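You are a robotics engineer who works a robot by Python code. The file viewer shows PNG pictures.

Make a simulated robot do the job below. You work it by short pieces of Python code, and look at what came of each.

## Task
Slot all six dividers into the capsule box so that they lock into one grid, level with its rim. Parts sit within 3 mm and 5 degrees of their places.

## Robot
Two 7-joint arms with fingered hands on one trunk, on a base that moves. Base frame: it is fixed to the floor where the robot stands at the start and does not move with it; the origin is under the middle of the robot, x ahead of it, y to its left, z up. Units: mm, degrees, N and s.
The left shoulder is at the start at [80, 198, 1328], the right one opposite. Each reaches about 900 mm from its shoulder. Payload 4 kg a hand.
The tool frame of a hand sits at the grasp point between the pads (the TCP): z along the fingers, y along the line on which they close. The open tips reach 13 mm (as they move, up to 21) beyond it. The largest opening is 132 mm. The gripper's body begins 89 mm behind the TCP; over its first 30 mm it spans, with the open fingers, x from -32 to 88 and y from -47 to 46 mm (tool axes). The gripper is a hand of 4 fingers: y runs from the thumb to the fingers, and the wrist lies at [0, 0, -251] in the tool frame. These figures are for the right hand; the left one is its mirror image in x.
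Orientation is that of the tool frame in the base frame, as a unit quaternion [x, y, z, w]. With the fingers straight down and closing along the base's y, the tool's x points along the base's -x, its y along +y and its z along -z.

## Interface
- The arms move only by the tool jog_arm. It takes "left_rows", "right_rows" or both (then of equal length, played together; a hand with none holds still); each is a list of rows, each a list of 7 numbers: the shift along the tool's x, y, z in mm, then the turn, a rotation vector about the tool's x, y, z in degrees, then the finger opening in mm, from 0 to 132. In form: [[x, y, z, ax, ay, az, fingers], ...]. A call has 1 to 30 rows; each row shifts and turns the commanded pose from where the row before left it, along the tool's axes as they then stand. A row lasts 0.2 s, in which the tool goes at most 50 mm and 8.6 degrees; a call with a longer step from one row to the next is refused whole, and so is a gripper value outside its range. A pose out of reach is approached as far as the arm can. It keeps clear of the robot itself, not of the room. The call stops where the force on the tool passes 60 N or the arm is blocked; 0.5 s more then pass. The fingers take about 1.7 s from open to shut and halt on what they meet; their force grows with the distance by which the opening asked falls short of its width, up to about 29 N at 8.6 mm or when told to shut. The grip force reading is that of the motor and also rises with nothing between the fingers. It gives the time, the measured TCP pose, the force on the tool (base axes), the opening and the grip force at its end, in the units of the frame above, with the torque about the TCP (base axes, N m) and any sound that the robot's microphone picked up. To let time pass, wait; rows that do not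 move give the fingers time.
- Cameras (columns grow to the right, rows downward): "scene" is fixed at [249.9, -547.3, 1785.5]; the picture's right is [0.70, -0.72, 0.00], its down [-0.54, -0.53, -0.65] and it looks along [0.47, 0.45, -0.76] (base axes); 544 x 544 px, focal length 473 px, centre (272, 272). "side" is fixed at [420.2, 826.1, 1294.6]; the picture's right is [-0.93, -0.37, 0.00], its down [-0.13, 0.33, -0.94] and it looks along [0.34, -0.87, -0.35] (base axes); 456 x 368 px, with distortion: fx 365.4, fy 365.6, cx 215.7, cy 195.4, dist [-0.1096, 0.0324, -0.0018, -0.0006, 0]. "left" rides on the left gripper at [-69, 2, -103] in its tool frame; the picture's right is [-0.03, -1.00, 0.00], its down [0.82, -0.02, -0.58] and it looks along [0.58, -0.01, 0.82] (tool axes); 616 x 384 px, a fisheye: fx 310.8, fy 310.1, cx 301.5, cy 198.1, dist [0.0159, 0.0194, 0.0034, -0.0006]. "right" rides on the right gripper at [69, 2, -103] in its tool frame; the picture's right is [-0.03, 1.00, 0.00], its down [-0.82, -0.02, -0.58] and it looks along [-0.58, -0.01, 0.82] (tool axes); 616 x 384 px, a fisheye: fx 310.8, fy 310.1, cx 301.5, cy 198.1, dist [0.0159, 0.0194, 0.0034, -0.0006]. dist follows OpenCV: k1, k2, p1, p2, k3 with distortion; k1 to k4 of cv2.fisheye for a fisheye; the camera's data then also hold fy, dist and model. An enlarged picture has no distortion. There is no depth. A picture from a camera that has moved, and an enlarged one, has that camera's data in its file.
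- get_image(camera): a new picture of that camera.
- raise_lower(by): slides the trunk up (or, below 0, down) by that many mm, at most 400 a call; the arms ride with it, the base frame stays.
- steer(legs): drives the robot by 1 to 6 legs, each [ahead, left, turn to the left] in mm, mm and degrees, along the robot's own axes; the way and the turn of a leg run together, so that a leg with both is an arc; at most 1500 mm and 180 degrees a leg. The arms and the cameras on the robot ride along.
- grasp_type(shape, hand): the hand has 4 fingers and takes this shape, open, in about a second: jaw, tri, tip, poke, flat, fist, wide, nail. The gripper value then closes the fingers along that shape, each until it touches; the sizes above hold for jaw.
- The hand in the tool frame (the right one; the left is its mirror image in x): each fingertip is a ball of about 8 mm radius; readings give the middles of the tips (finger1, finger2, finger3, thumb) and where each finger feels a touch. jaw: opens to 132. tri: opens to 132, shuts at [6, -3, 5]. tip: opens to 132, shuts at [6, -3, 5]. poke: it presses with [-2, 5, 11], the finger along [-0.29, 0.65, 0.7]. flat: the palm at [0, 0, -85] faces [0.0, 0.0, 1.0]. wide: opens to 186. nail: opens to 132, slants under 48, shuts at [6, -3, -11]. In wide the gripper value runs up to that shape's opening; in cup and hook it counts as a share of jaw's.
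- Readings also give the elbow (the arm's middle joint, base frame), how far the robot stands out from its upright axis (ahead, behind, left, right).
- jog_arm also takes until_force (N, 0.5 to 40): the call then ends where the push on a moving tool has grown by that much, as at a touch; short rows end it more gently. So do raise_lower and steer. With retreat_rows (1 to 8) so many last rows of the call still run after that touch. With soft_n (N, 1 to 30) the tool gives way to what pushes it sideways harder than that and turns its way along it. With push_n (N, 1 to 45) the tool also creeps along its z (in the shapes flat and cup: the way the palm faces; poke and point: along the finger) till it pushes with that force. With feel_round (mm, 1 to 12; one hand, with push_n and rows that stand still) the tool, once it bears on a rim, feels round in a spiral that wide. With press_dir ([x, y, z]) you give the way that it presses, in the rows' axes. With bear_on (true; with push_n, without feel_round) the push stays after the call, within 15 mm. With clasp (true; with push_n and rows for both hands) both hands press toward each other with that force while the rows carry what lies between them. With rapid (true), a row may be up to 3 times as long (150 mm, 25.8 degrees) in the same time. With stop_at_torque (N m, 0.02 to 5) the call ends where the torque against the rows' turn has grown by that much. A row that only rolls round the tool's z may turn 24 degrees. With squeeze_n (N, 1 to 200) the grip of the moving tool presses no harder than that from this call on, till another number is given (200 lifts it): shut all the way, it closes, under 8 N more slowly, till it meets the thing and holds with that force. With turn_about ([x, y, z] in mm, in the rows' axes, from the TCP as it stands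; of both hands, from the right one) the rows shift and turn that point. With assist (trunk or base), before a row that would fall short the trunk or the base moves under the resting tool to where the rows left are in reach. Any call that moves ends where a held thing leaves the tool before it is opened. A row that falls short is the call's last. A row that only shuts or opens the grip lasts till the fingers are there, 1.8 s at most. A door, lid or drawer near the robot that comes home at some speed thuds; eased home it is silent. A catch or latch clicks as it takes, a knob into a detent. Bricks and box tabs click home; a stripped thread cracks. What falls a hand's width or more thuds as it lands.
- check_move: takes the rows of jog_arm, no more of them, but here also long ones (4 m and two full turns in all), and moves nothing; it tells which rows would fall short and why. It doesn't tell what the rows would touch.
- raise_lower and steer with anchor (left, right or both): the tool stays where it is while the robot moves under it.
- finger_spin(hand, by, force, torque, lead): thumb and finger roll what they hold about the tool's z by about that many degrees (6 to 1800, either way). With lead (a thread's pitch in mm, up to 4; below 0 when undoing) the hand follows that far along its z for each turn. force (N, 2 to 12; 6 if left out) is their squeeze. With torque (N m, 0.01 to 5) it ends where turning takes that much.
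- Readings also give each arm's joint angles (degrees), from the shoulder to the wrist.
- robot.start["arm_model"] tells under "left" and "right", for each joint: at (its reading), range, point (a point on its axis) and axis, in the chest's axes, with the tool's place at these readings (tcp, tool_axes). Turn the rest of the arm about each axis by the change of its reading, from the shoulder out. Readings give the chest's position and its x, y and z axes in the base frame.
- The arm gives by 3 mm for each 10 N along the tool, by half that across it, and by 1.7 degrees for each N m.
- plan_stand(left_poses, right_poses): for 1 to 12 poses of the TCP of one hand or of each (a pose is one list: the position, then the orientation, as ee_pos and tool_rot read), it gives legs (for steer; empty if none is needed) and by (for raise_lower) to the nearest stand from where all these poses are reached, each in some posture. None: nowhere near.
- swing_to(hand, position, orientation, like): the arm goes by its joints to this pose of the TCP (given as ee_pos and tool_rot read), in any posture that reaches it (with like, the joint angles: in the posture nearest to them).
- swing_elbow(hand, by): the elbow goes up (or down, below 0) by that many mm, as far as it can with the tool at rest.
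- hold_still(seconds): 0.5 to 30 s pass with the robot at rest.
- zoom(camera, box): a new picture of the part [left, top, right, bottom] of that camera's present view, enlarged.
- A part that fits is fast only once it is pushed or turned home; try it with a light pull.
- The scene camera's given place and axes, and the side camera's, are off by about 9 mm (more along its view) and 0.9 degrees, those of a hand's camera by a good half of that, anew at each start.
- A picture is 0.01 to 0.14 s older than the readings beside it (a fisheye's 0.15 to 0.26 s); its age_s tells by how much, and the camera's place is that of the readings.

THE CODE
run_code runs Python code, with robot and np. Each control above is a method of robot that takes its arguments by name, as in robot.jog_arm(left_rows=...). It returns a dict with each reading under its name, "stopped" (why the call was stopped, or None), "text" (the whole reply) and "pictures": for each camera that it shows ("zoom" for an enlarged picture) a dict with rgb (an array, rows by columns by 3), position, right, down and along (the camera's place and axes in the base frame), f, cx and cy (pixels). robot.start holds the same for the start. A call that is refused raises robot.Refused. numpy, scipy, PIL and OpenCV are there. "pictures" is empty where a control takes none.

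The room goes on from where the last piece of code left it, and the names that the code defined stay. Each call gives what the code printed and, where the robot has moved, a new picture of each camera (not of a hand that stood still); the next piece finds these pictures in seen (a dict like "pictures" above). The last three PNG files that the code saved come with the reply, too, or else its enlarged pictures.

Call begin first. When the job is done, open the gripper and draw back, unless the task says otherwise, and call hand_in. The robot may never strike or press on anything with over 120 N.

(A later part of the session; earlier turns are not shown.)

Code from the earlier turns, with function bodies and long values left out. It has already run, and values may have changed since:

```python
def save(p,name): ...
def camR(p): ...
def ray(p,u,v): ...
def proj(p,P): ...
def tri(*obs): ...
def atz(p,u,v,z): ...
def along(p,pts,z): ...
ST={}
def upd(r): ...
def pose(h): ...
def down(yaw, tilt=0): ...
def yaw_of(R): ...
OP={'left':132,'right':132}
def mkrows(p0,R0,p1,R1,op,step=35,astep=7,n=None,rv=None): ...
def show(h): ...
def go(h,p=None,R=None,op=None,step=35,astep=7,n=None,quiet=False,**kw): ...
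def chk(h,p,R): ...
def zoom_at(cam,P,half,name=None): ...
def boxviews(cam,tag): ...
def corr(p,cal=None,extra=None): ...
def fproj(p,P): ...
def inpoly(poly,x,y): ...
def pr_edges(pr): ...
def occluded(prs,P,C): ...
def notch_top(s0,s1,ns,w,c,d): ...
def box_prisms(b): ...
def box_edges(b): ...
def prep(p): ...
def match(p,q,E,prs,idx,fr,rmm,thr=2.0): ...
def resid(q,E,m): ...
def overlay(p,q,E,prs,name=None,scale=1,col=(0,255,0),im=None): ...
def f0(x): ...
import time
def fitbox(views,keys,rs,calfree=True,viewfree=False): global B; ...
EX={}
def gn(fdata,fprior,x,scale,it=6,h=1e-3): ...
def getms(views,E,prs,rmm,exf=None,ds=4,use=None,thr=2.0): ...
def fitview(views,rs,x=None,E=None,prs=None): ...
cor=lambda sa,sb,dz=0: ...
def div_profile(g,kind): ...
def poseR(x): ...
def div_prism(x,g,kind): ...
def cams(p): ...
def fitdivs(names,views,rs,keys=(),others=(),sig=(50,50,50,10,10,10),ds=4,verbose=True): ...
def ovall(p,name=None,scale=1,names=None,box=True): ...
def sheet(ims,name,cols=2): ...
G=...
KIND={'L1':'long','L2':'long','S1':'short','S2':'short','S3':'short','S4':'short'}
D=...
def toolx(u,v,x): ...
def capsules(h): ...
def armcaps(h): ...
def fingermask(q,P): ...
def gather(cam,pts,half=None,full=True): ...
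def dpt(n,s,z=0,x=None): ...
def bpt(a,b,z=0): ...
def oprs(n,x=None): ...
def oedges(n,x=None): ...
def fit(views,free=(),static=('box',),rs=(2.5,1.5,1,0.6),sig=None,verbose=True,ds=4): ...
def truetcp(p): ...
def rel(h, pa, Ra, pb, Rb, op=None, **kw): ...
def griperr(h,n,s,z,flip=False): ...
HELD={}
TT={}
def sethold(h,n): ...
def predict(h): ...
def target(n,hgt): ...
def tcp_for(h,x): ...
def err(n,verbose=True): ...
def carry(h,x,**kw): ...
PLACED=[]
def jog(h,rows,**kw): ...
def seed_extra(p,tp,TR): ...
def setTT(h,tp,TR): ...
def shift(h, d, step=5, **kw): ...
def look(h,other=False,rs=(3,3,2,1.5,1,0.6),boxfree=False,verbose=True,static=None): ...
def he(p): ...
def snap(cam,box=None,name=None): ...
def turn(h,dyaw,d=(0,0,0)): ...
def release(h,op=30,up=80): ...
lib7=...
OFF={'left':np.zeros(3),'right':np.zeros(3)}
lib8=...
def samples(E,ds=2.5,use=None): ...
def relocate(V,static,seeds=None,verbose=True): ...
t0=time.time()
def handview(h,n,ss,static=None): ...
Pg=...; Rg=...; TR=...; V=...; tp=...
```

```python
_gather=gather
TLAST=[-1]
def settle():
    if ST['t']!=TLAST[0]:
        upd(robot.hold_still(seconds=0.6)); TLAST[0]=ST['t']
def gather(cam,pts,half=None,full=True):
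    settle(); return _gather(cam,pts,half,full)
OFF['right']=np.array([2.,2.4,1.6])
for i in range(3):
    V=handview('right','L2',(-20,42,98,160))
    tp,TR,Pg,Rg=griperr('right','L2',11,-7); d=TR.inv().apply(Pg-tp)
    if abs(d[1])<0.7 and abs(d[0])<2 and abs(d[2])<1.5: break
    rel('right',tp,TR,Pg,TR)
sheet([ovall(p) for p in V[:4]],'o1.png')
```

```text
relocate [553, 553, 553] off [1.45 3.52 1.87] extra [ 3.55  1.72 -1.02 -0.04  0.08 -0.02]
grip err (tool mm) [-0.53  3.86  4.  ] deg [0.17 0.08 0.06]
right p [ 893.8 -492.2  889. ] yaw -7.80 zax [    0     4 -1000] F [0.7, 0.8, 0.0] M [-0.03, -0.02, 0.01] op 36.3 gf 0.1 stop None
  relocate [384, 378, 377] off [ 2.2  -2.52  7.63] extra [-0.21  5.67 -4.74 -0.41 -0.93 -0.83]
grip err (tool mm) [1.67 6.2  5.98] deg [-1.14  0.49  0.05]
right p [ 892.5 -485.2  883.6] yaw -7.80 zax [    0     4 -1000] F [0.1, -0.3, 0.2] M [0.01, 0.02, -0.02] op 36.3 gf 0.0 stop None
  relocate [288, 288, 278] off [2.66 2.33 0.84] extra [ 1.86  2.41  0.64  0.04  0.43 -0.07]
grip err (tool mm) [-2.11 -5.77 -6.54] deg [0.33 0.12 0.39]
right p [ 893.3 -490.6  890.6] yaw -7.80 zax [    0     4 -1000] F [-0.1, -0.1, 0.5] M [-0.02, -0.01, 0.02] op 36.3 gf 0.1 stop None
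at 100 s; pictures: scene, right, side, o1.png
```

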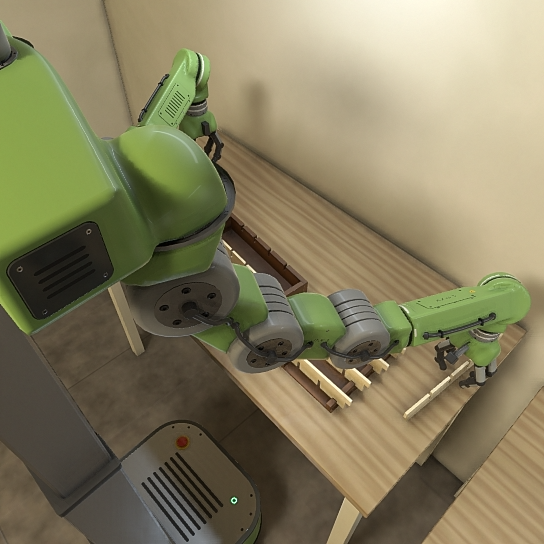

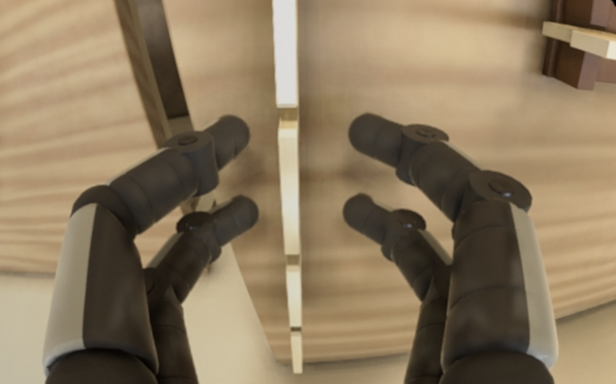

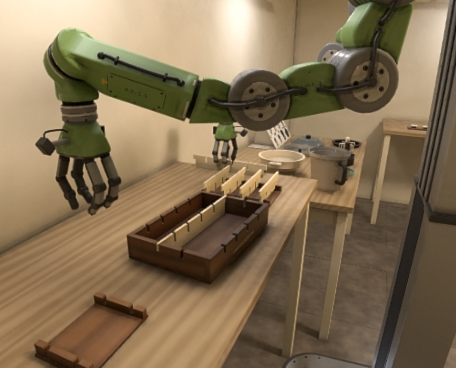

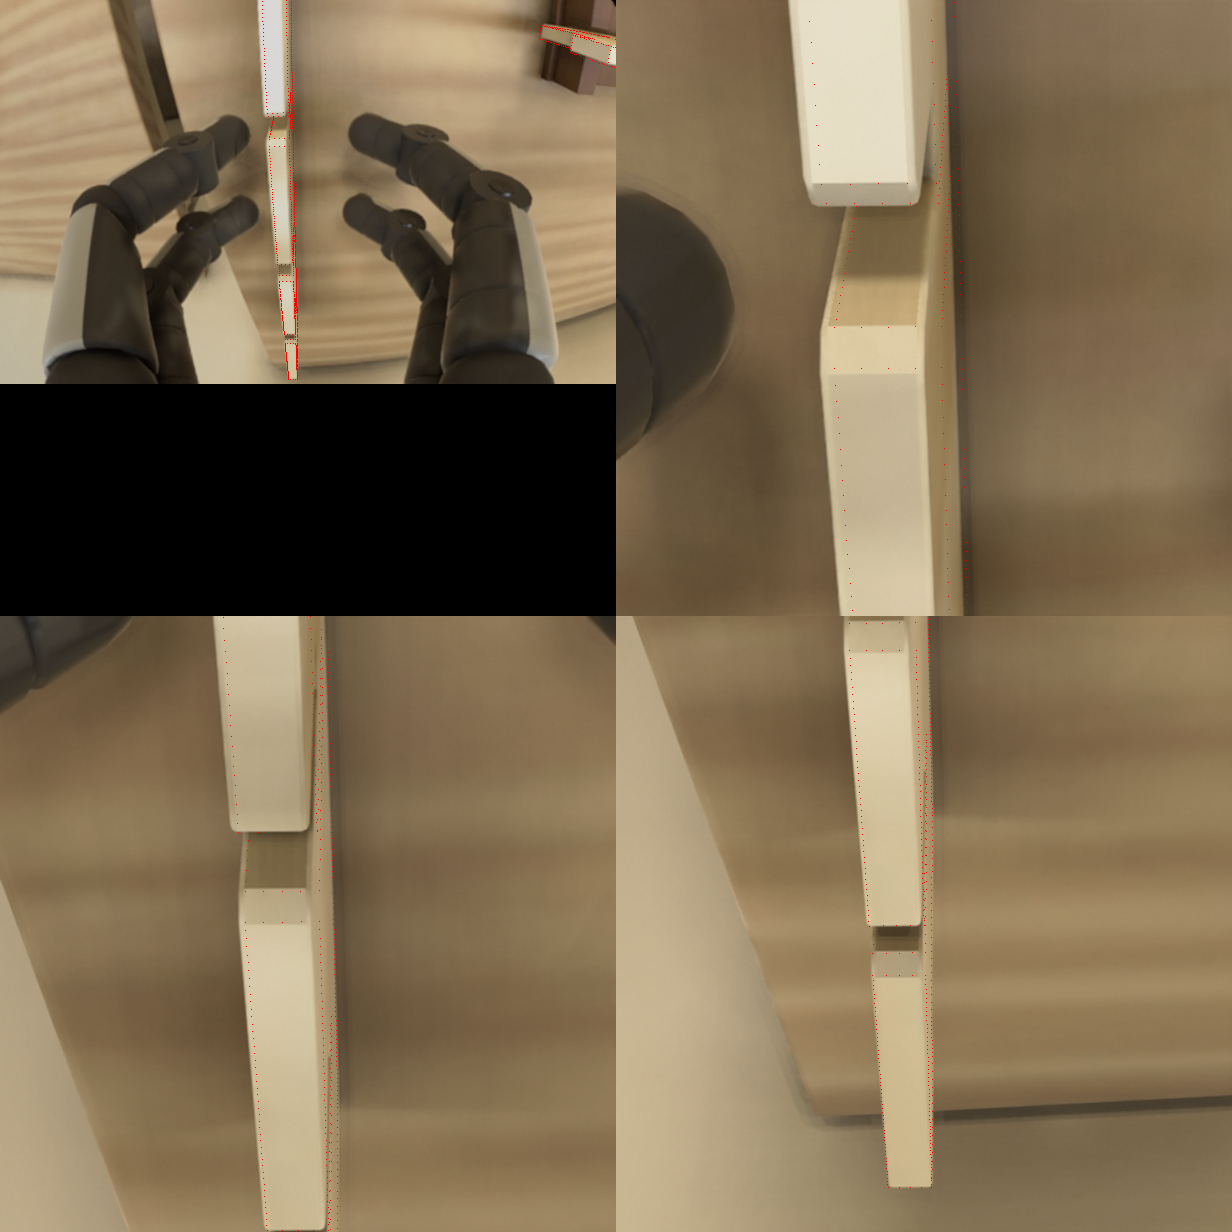

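```python
lib9=r'''
def relocate(V,static,wide=False,verbose=True):
    p=V[0]; h=p['cam']; V=[v for v in V if v['tag']==p['tag']]
    prs=sum([oprs(n) for n in ['box']+list(D)],[]); E=np.concatenate([oedges(n) for n in static])
    seed_extra(p,p['tcp']+OFF[h],p['R']); x0=EX[p['tag']].copy()
    sg=np.array([3,3,3,.2,.3,.5])
    def run(x,rs,ds):
        for rmm in rs:
            ms=getms(V,E,prs,rmm,lambda p:x,ds)
            x,r,J=gn(lambda x:np.concatenate([resid(corr(p,extra=x),E,m) for p,m in ms]),lambda x:(x-x0)/sg*0.6,x,max(0.2,rmm/3),it=3)
        w=np.concatenate([m['w'] for p,m in ms])
        return float((w**2*np.exp(-(r/w/0.3)**2)).sum()/sum(m['nall'] for p,m in ms)-0.01*(((x-x0)/sg)**2).sum()),x
    def trial(base,seeds):
        res=[]
        for d in seeds:
            seed_extra(p,base+p['R'].apply(d),p['R'])
            try: res.append(run(EX[p['tag']],(2,1.3,0.8),7))
            except Exception as e: pass
        res.sort(key=lambda t:-t[0]); return res
    res=trial(p['tcp']+OFF[h],[(0,y,0) for y in((-6,-4,-2,0,2,4,6) if wide else (-2,0,2))]); EX[p['tag']]=res[0][1]
    g=(-4,-2,0,2,4) if wide else (-2,0,2)
    res=trial(truetcp(p)[0],[(x,0,z) for x in g for z in g])
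    res=[run(x,(1,0.6),4) for s,x in res[:3]]; res.sort(key=lambda t:-t[0])
    EX[p['tag']]=res[0][1]; tp,TR=truetcp(p); off=tp-p['tcp']; dev=np.linalg.norm(off-OFF[h]); OFF[h]=off if wide else (OFF[h]+off)/2
    if verbose: print('  relocate',[round(s,2) for s,x in res],'off',off,'dev %.1f'%dev,'rot',res[0][1][3:])
    return res[0][0],dev
'''
open('lib9.py','w').write(lib9); exec(lib9)
OFF['right']=np.array([2.,3.2,1.8])
V=handview('right','L2',(-20,42,98,160))
tp,TR,Pg,Rg=griperr('right','L2',11,-7)
sheet([ovall(p) for p in V[:4]],'o1.png')
```

```text
relocate [0.84, 0.84, 0.84] off [3.14 2.62 2.22] dev 1.3 rot [-0.01 -0.19 -0.28]
grip err (tool mm) [ 0.09 -1.4   0.77] deg [-0.25  0.07  0.07]
at 101 s; pictures: scene, side, o1.png
```

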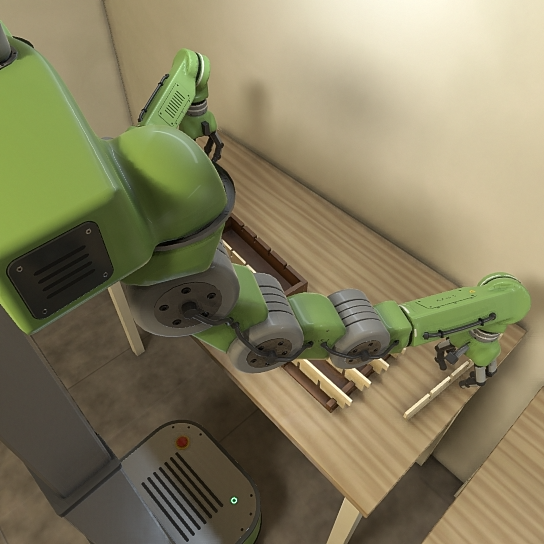

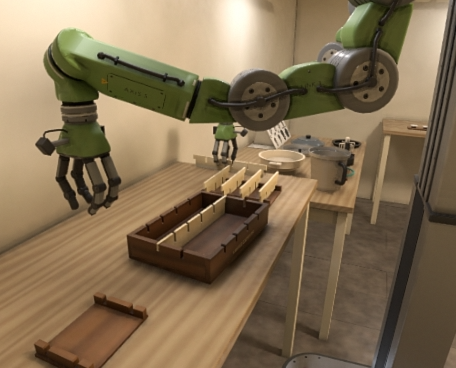

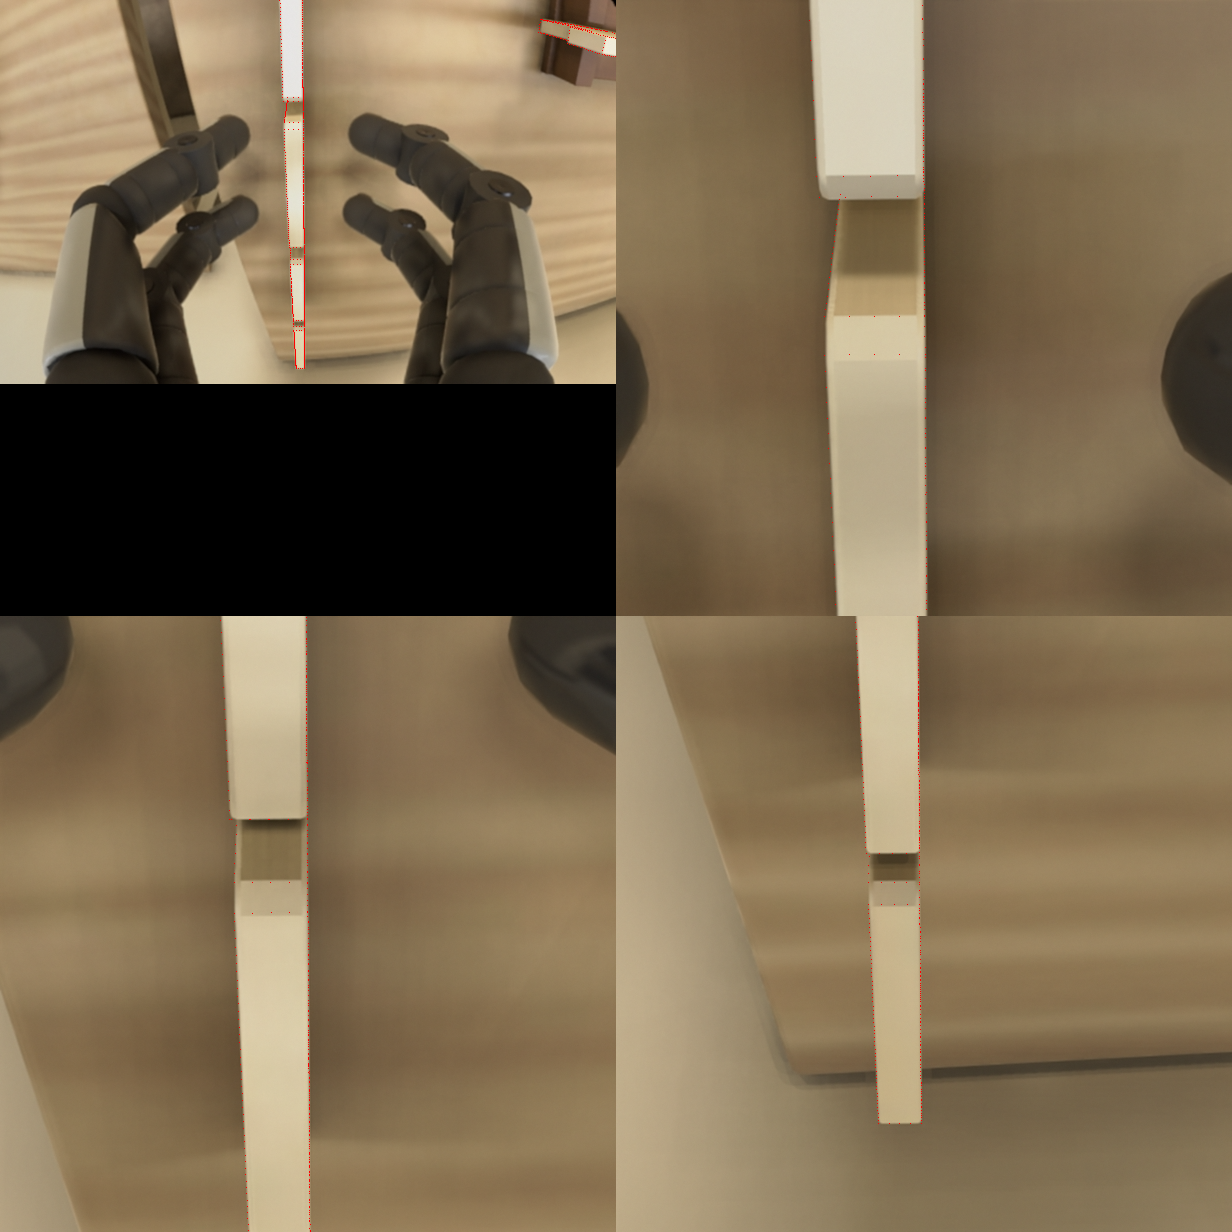

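```python
jog('right',[[0,-1.2,0.5,0,0,0,36]])
def close(h):
    jog(h,[[0,0,0,0,0,0,14]]); OP[h]=0; jog(h,[[0,0,0,0,0,0,0]]*4); show(h); print(ST[h+'_fingertips'],ST.get(h+'_touch'))
close('right')
V=gather('right',[dpt('L2',s) for s in(-20,42,98,160)]); seed_extra(V[0],V[0]['tcp']+OFF['right'],V[0]['R'])
V+=gather('scene',[dpt('L2',s) for s in(110,-110)])+gather('side',[dpt('L2',s,-20) for s in(110,-110)])
fit(V,free=('L2',),static=('S4',),rs=(2,1.5,1,0.6))
sethold('right','L2'); print(HELD['right'][1],HELD['right'][2].as_euler('xyz',degrees=True))
sheet([ovall(p) for p in V[:2]+V[-3:-1]],'o1.png')
```

```text
right p [ 893.  -492.   889.4] yaw -7.80 zax [    0     4 -1000] F [-0.3, -0.2, -0.4] M [0.0, 0.02, -0.01] op 1.7 gf 28.6 stop None
[[17.2, 7.6, 4.9], [-18.0, 8.3, 4.9], [-17.8, -7.4, 4.2], [18.3, -6.8, 4.3]] [[17.8, 3.2, 4.7], [-18.0, 3.2, 5.1], [-18.9, -3.5, 4.4], [18.1, -3.5, 5.1]]
  L2 [ 885.02 -486.54  899.09   -7.     -0.43   -1.68] ('sd', array([0.05, 0.08, 0.05, 0.04, 0.03, 0.13]))  right 273/406 0.16 scene 312/344 0.07 side 654/726 0.23
  S4    right 55/71 0.31 side 498/513 0.13
  right63 [ 4.96  2.05 -0.51 -0.5  -0.4  -0.59]
[11.73  1.05 -6.32] [178.87  -0.14 179.58]
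at 105 s; pictures: scene, right, side, o1.png
```

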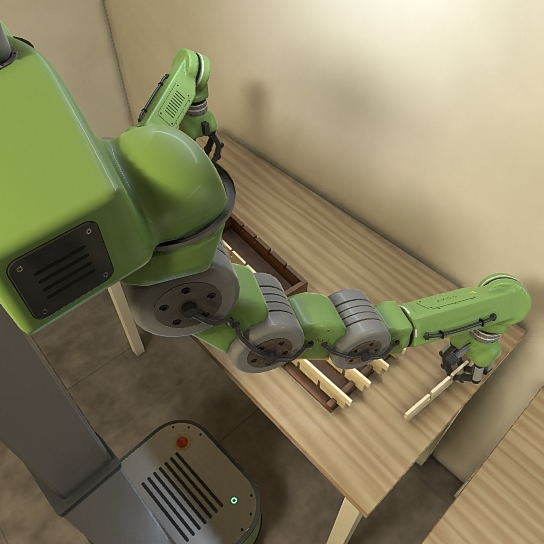

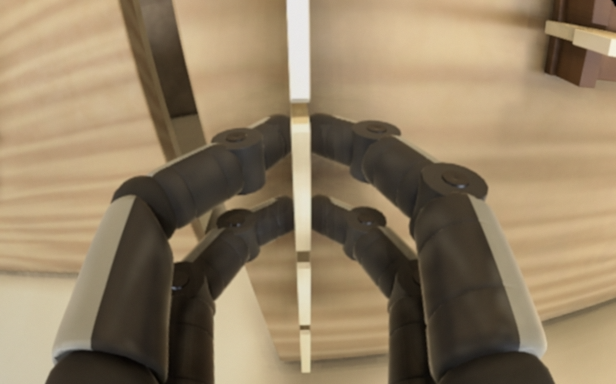

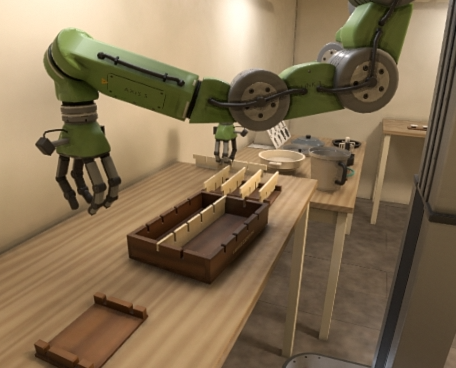

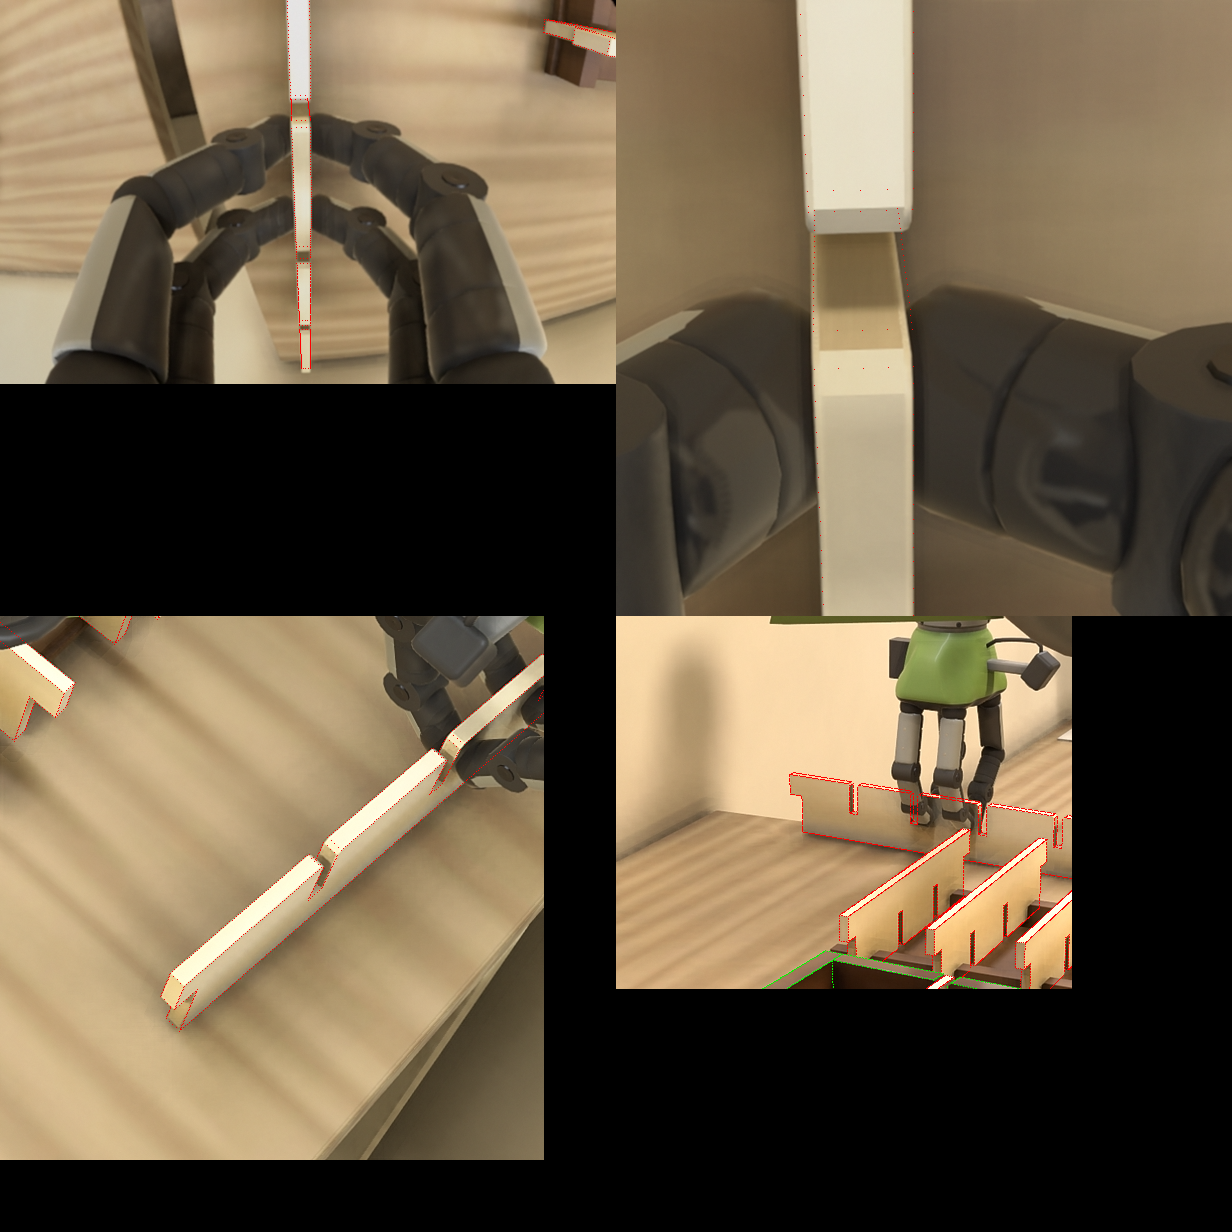

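```python
jog('right',[[0,0,-7,0,0,0,0]]*3+[[0,0,-24,0,0,0,0]]*4); show('right')
go('right',[800,-400,1005],down(20),step=25,astep=6)
r=upd(robot.steer(legs=[[-60,50,0]])); print(ST['robot x, y, heading'],ST['stopped']); show('left'); show('right')
go('left',[770,370,1010],down(83),op=132)
def predict(h):
    settle(); p=snap(h); setTT(h,p['tcp']+OFF[h],p['R'])
OFF['right']=np.array([0,0,1.]); predict('right')
pb,Rb=tcp_for('right',target('L2',90)); chk('right',pb,Rb)
```

```text
right p [ 893.6 -492.5 1007.5] yaw -7.80 zax [    2     2 -1000] F [0.0, 0.3, -1.0] M [-0.01, 0.0, -0.01] op 1.7 gf 28.7 stop None
right p [ 799.7 -399.4 1005.5] yaw 20.15 zax [   -2    -2 -1000] F [0.4, 0.0, -0.1] M [0.0, 0.0, 0.03] op 1.7 gf 28.5 stop None
[263.4, -14.6, 0.1] None
left p [ 802.4  375.6 1035.6] yaw 82.78 zax [    3     0 -1000] F [0.5, -0.7, -0.1] M [-0.08, 0.04, 0.02] op 30.7 gf 0.0 stop None
right p [ 736.3 -347.9 1008. ] yaw 20.04 zax [    3    -6 -1000] F [-0.4, 1.0, -0.7] M [0.01, 0.0, 0.0] op 1.7 gf 29.1 stop None
left p [ 772.   366.  1007.1] yaw 82.78 zax [    0     3 -1000] F [0.0, -0.2, -0.7] M [-0.06, -0.01, 0.0] op 86.3 gf 0.1 stop None
every row is in reach
right fingertips at the last pose, as now bent (base frame): [[699.0, 69.0, 991.0], [703.0, 105.0, 991.0], [718.0, 103.0, 992.0], [714.0, 68.0, 992.0]]
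at 113 s; pictures: scene, right, left, side
```

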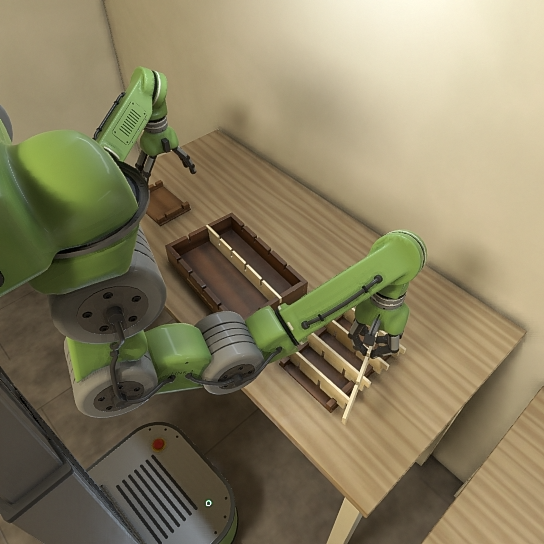

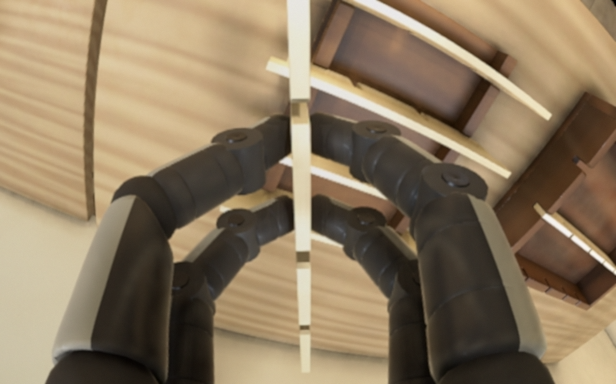

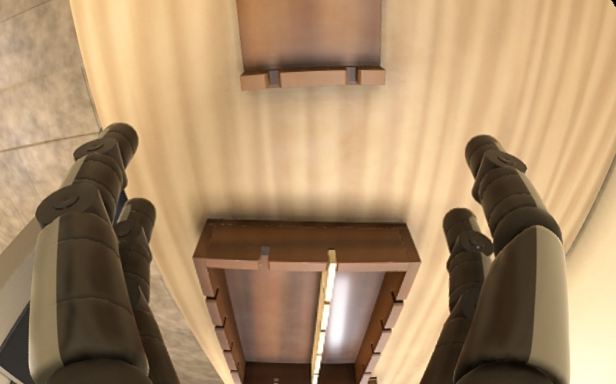

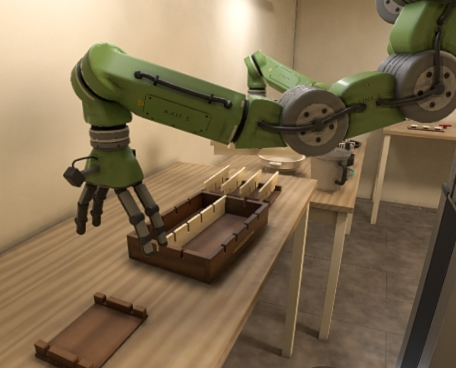

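```python
go('left',[790,370,1060],down(83))
carry('right',target('L2',88),step=30,astep=6)
def look(h,other=False,rs=(2,1.5,1,0.6),boxfree=False,verbose=True,reloc=False):
    n=HELD[h][0]; L=G[KIND[n]]['L']/2; sg=1 if (HELD[h][2].apply([1,0,0])[0]*(1 if h=='left' else -1))>0 else -1
    pts=[dpt(n,s) for s in((42,-20,-86,sg*160,98) if KIND[n]=='long' else (-sg*50,sg*105,sg*10))]
    t=target(n,0)
    V=gather(h,pts+[dpt(n,s,0,t) for s in(-L,L)]); st=('box',)+tuple(PLACED)
    if reloc: relocate(V,st,wide=True); setTT(h,*truetcp(V[0]))
    else: seed_extra(V[0],*TT[h])
    ends=[dpt(n,s*(L-30),-30) for s in(1,-1)]
    V+=gather('scene',ends)+gather('side',ends)
    if other:
        o='left' if h=='right' else 'right'; W=gather(o,[dpt(n,s*(L-12),-35) for s in(1,-1,0)],half=50)
        if reloc or o not in OTH: relocate(W,st,wide=True); OTH[o]=truetcp(W[0])
        else: seed_extra(W[0],*OTH[o])
        V+=W
    fit(V,free=(n,)+(('box',) if boxfree else ()),static=st[1:] if boxfree else st,rs=rs,verbose=verbose)
    sethold(h,n); print('in hand',HELD[h][1],HELD[h][2].as_euler('xyz',degrees=True)); err(n); return V
OTH={}
V=look('right',other=True,reloc=True,rs=(3,2,1.5,1,0.6))
sheet([ovall(p) for p in V if p['cam']=='side']+[ovall(p) for p in V if p['cam']=='left'][1:3]+[ovall(p) for p in V[1:3]],'o1.png')
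```

```text
left p [ 790.6  369.3 1060.2] yaw 83.19 zax [   -3     3 -1000] F [-0.9, 0.3, 0.6] M [0.01, -0.05, -0.04] op 131.7 gf 0.1 stop None
right p [707.2  85.7 989.7] yaw 82.94 zax [  -18     0 -1000] F [0.0, -0.8, -0.9] M [0.03, -0.01, -0.01] op 1.9 gf 29.4 stop None
  relocate [0.57, 0.57, 0.57] off [0.32 0.87 0.22] dev 1.2 rot [ 0.17 -0.02 -0.1 ]
  relocate [0.46, 0.46, 0.46] off [-2.75  0.14 -0.03] dev 2.8 rot [ 0.02  0.06 -0.14]
  L2 [ 706.68   74.94 1000.15   83.3    -0.51   -0.57] ('sd', array([0.04, 0.06, 0.05, 0.02, 0.03, 0.08]))  left 682/707 0.14 right 394/406 0.10 scene 394/404 0.12 side 547/555 0.14
  box    left 1612/1707 0.19 right 343/356 0.20 scene 518/527 0.14 side 720/729 0.16
  L1    left 757/803 0.34 right 110/131 0.17 scene 409/416 0.17 side 300/312 0.13
  left69 [-2.77  0.29  0.01  0.05  0.05 -0.14]
  right66 [ 0.03  0.49  0.46  0.01 -0.08 -0.14]
in hand [11.15  0.78 -8.13] [178.56   0.49 179.79]
ERR L2 {'along': 1.54, 'along_top': 1.11, 'earP': -0.34, 'earM': 0.33, 'bot': -0.32, 'top': 0.16, 'hP': 90.47, 'hM': 87.64}
at 119 s; pictures: scene, right, left, side, o1.png
```

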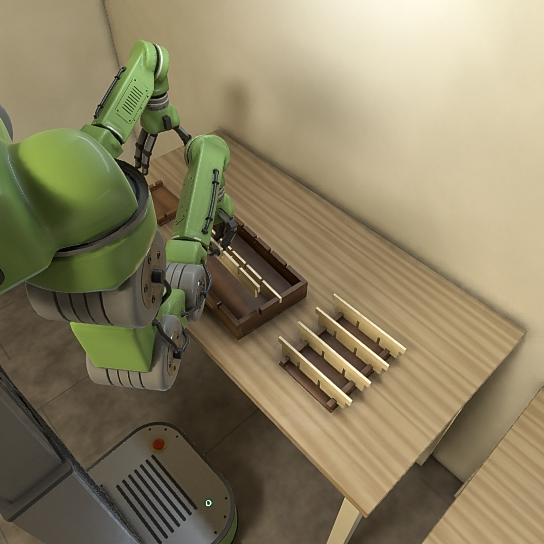

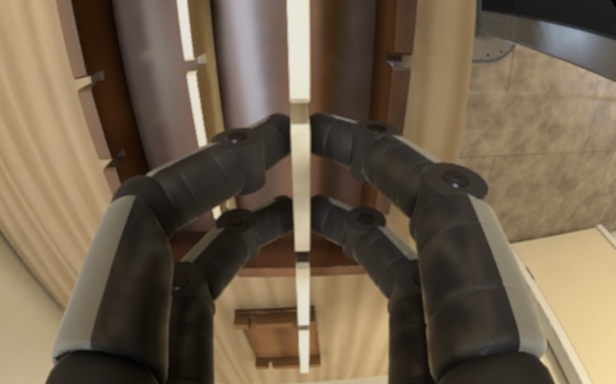

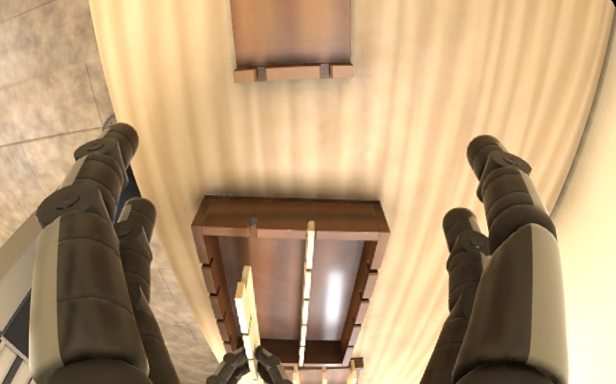

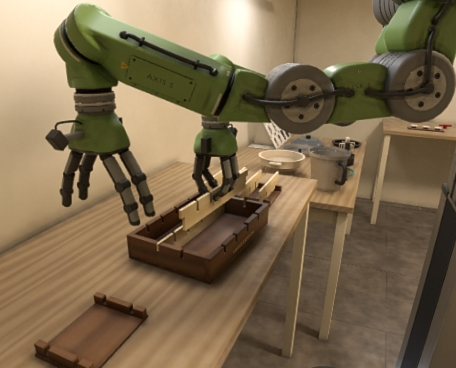

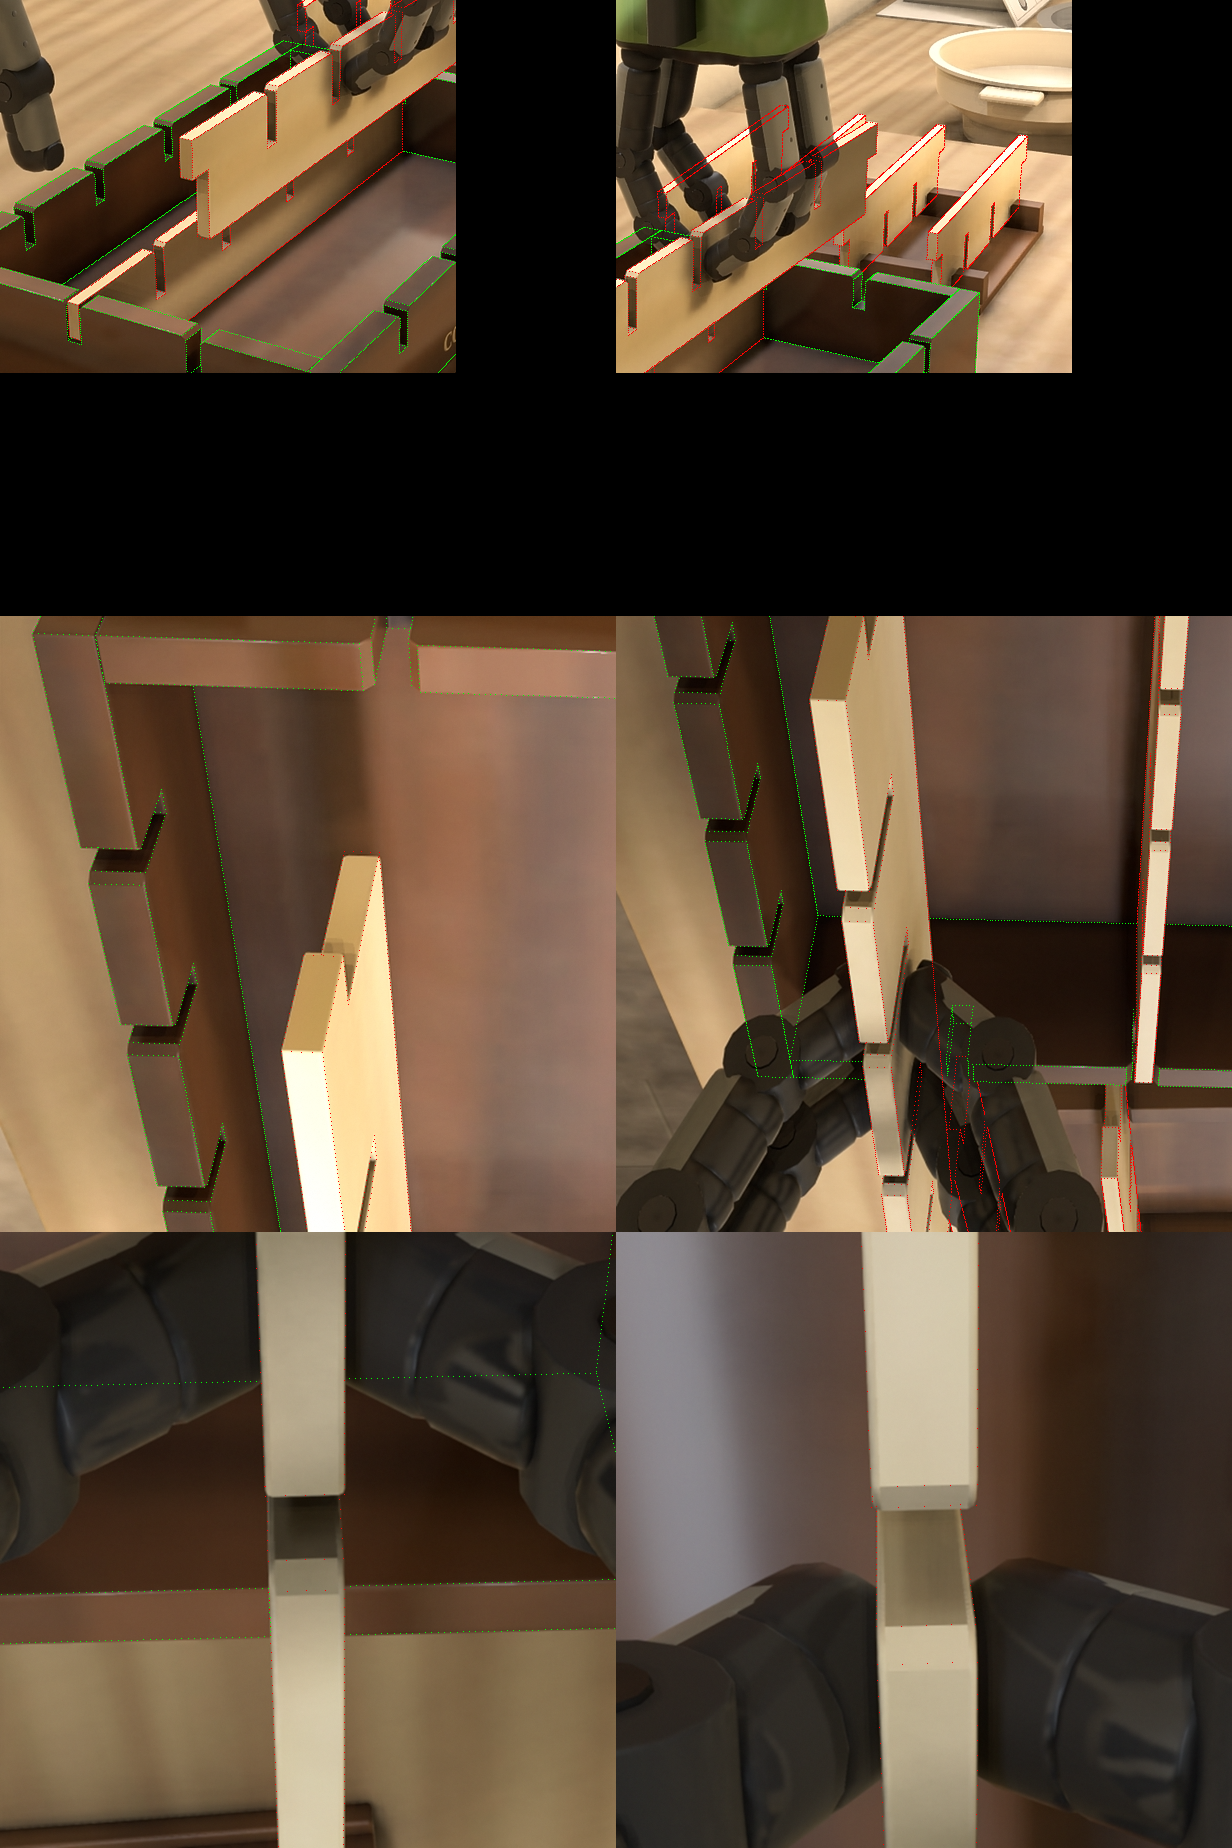

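```python
def carry_small(h,x,**kw):
    pb,Rb=tcp_for(h,x); r=rel(h,*TT[h],pb,Rb,**kw)
    if r['stopped']: predict(h)
    else: setTT(h,pb,Rb)
    return r
def trim(h,tol_a=0.45,tol_e=0.7,tries=3,other=True):
    n=HELD[h][0]; L=G[KIND[n]]['L']/2-5; V=None
    for i in range(tries+1):
        e=err(n,False)
        if abs(e['along'])<tol_a and max(abs(e['earP']),abs(e['earM']))<tol_e: return True
        if i==tries: return False
        dy=-np.degrees((e['earP']-e['earM'])/(2*L)); d=(-e['along'],-(e['earP']+e['earM'])/2,0)
        if abs(e['earP']-e['earM'])>0.6: turn(h,dy,d)
        else: shift(h,d)
        LV[0]=look(h,other=other,verbose=False)
LV=[None]
def pics(V,name='o1.png'):
    sel=[p for p in V if p['cam']=='side']+[p for p in V if p['cam']=='scene']
    sheet([ovall(p) for p in sel],name)
carry_small('right',target('L2',55),step=8,until_force=4)
LV[0]=look('right',other=True,verbose=False,rs=(3,2,1.5,1,0.6))
if trim('right'):
    r=shift('right',[0,0,-11],step=2,until_force=3); LV[0]=look('right',other=True)
pics(LV[0])
```

```text
right p [707.6  85.3 956.9] yaw 82.94 zax [  -26    -7 -1000] F [0.4, -0.1, -0.6] M [-0.01, -0.03, 0.0] op 1.9 gf 29.3 stop None
in hand [11.    0.76 -7.94] [178.62   0.56 179.77]
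ERR L2 {'along': -0.14, 'along_top': -0.16, 'earP': -1.06, 'earM': -0.2, 'bot': -0.66, 'top': -0.61, 'hP': 55.6, 'hM': 55.44}
right p [707.1  85.4 956.8] yaw 83.51 zax [  -26    -7 -1000] F [-0.1, 0.6, -0.5] M [0.01, -0.01, 0.01] op 1.9 gf 28.3 stop None
in hand [10.93  0.75 -7.87] [178.54   0.57 179.78]
ERR L2 {'along': 0.53, 'along_top': 0.56, 'earP': 1.44, 'earM': -0.43, 'bot': 0.49, 'top': 0.51, 'hP': 55.06, 'hM': 55.26}
right p [707.2  84.5 956.5] yaw 82.93 zax [ -32   -7 -999] F [-0.5, -0.3, -1.3] M [0.0, -0.01, 0.0] op 1.9 gf 28.9 stop None
in hand [11.    0.74 -7.92] [178.58   0.53 179.75]
ERR L2 {'along': -0.21, 'along_top': -0.1, 'earP': -1.11, 'earM': -0.45, 'bot': -0.75, 'top': -0.8, 'hP': 54.87, 'hM': 55.62}
right p [707.6  84.8 956.5] yaw 82.93 zax [ -32   -7 -999] F [0.0, 0.6, -0.6] M [0.0, 0.01, 0.01] op 1.8 gf 29.1 stop None
in hand [10.98  0.73 -7.87] [178.57   0.56 179.71]
ERR L2 {'along': -0.23, 'along_top': -0.14, 'earP': -0.99, 'earM': -0.48, 'bot': -0.71, 'top': -0.75, 'hP': 54.91, 'hM': 55.52}
at 124 s; pictures: scene, right, side, o1.png
```

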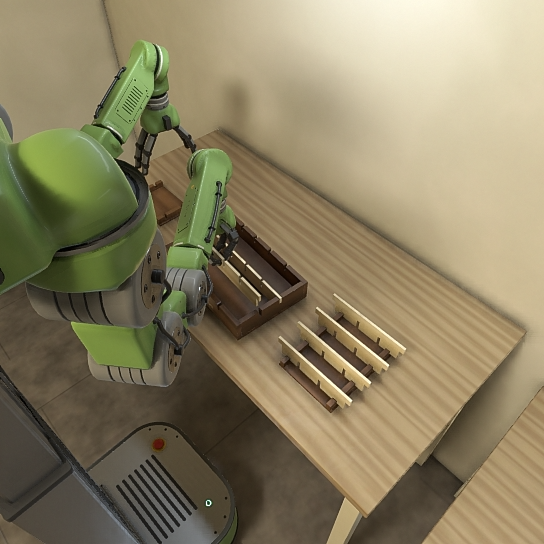

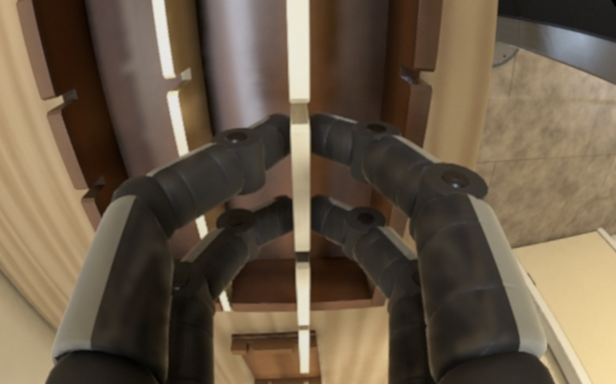

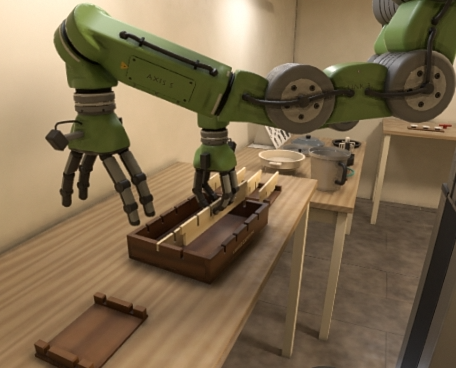

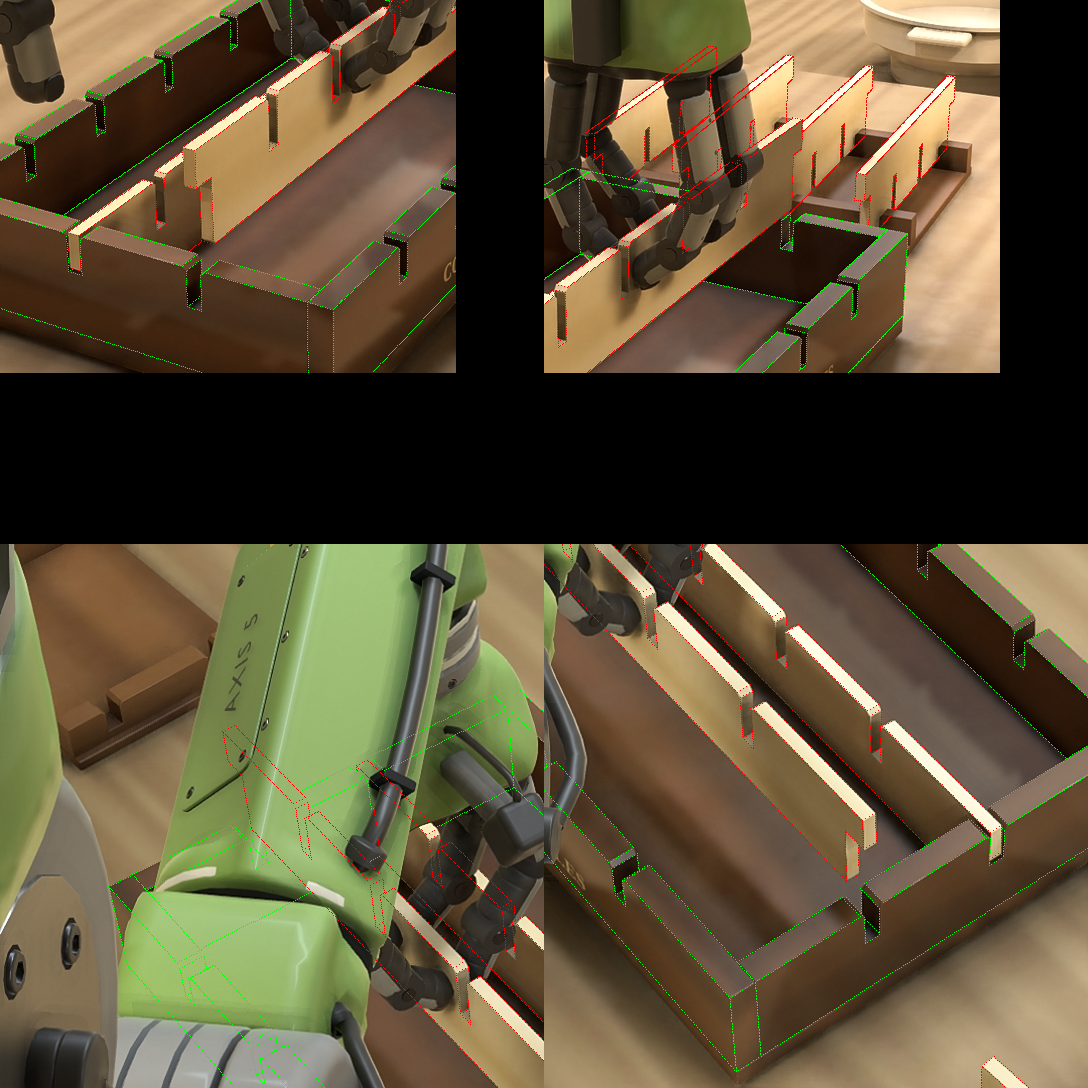

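```python
r=shift('right',[0.1,0.4,-11],step=2,until_force=3); LV[0]=look('right',other=True,verbose=False)
e=err('L2',False)
if not r['stopped']:
    r=shift('right',[-e['along']*0.7,-(e['earP']+e['earM'])/2*0.7,22-(e['hP']+e['hM'])/2],step=2.5,until_force=3); LV[0]=look('right',other=True)
pics(LV[0])
```

```text
right p [708.2  85.  945.6] yaw 82.93 zax [ -32   -7 -999] F [0.4, 0.6, -0.7] M [0.03, 0.01, -0.03] op 1.8 gf 29.1 stop None
in hand [11.13  0.71 -8.05] [178.51   0.53 179.73]
ERR L2 {'along': -0.2, 'along_top': -0.12, 'earP': 0.05, 'earM': 0.44, 'bot': 0.24, 'top': 0.25, 'hP': 43.98, 'hM': 44.51}
right p [707.   85.4 921.5] yaw 83.02 zax [  -30    -8 -1000] F [0.0, 0.1, -1.4] M [0.02, 0.0, 0.0] op 1.8 gf 28.9 stop None
  L2 [706.72  73.97 931.83  83.32   0.14  -0.06] ('sd', array([0.04, 0.05, 0.04, 0.02, 0.03, 0.07]))  left 763/828 0.15 right 402/412 0.12 scene 393/399 0.11 side 527/527 0.13
  box    left 1267/1372 0.24 right 385/405 0.16 scene 424/436 0.15 side 824/838 0.17
  L1    left 684/717 0.36 right 113/123 0.15 scene 268/271 0.16 side 251/253 0.16
  left93 [-2.65  0.74  0.23  0.06  0.01 -0.14]
  right90 [ 0.32 -0.58 -0.41  0.09  0.04  0.02]
in hand [10.84  0.7  -7.81] [178.41   0.56 179.73]
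ERR L2 {'along': 0.02, 'along_top': 0.14, 'earP': -0.28, 'earM': 0.26, 'bot': -0.04, 'top': 0.01, 'hP': 20.34, 'hM': 21.13}
at 129 s; pictures: scene, right, side, o1.png
```

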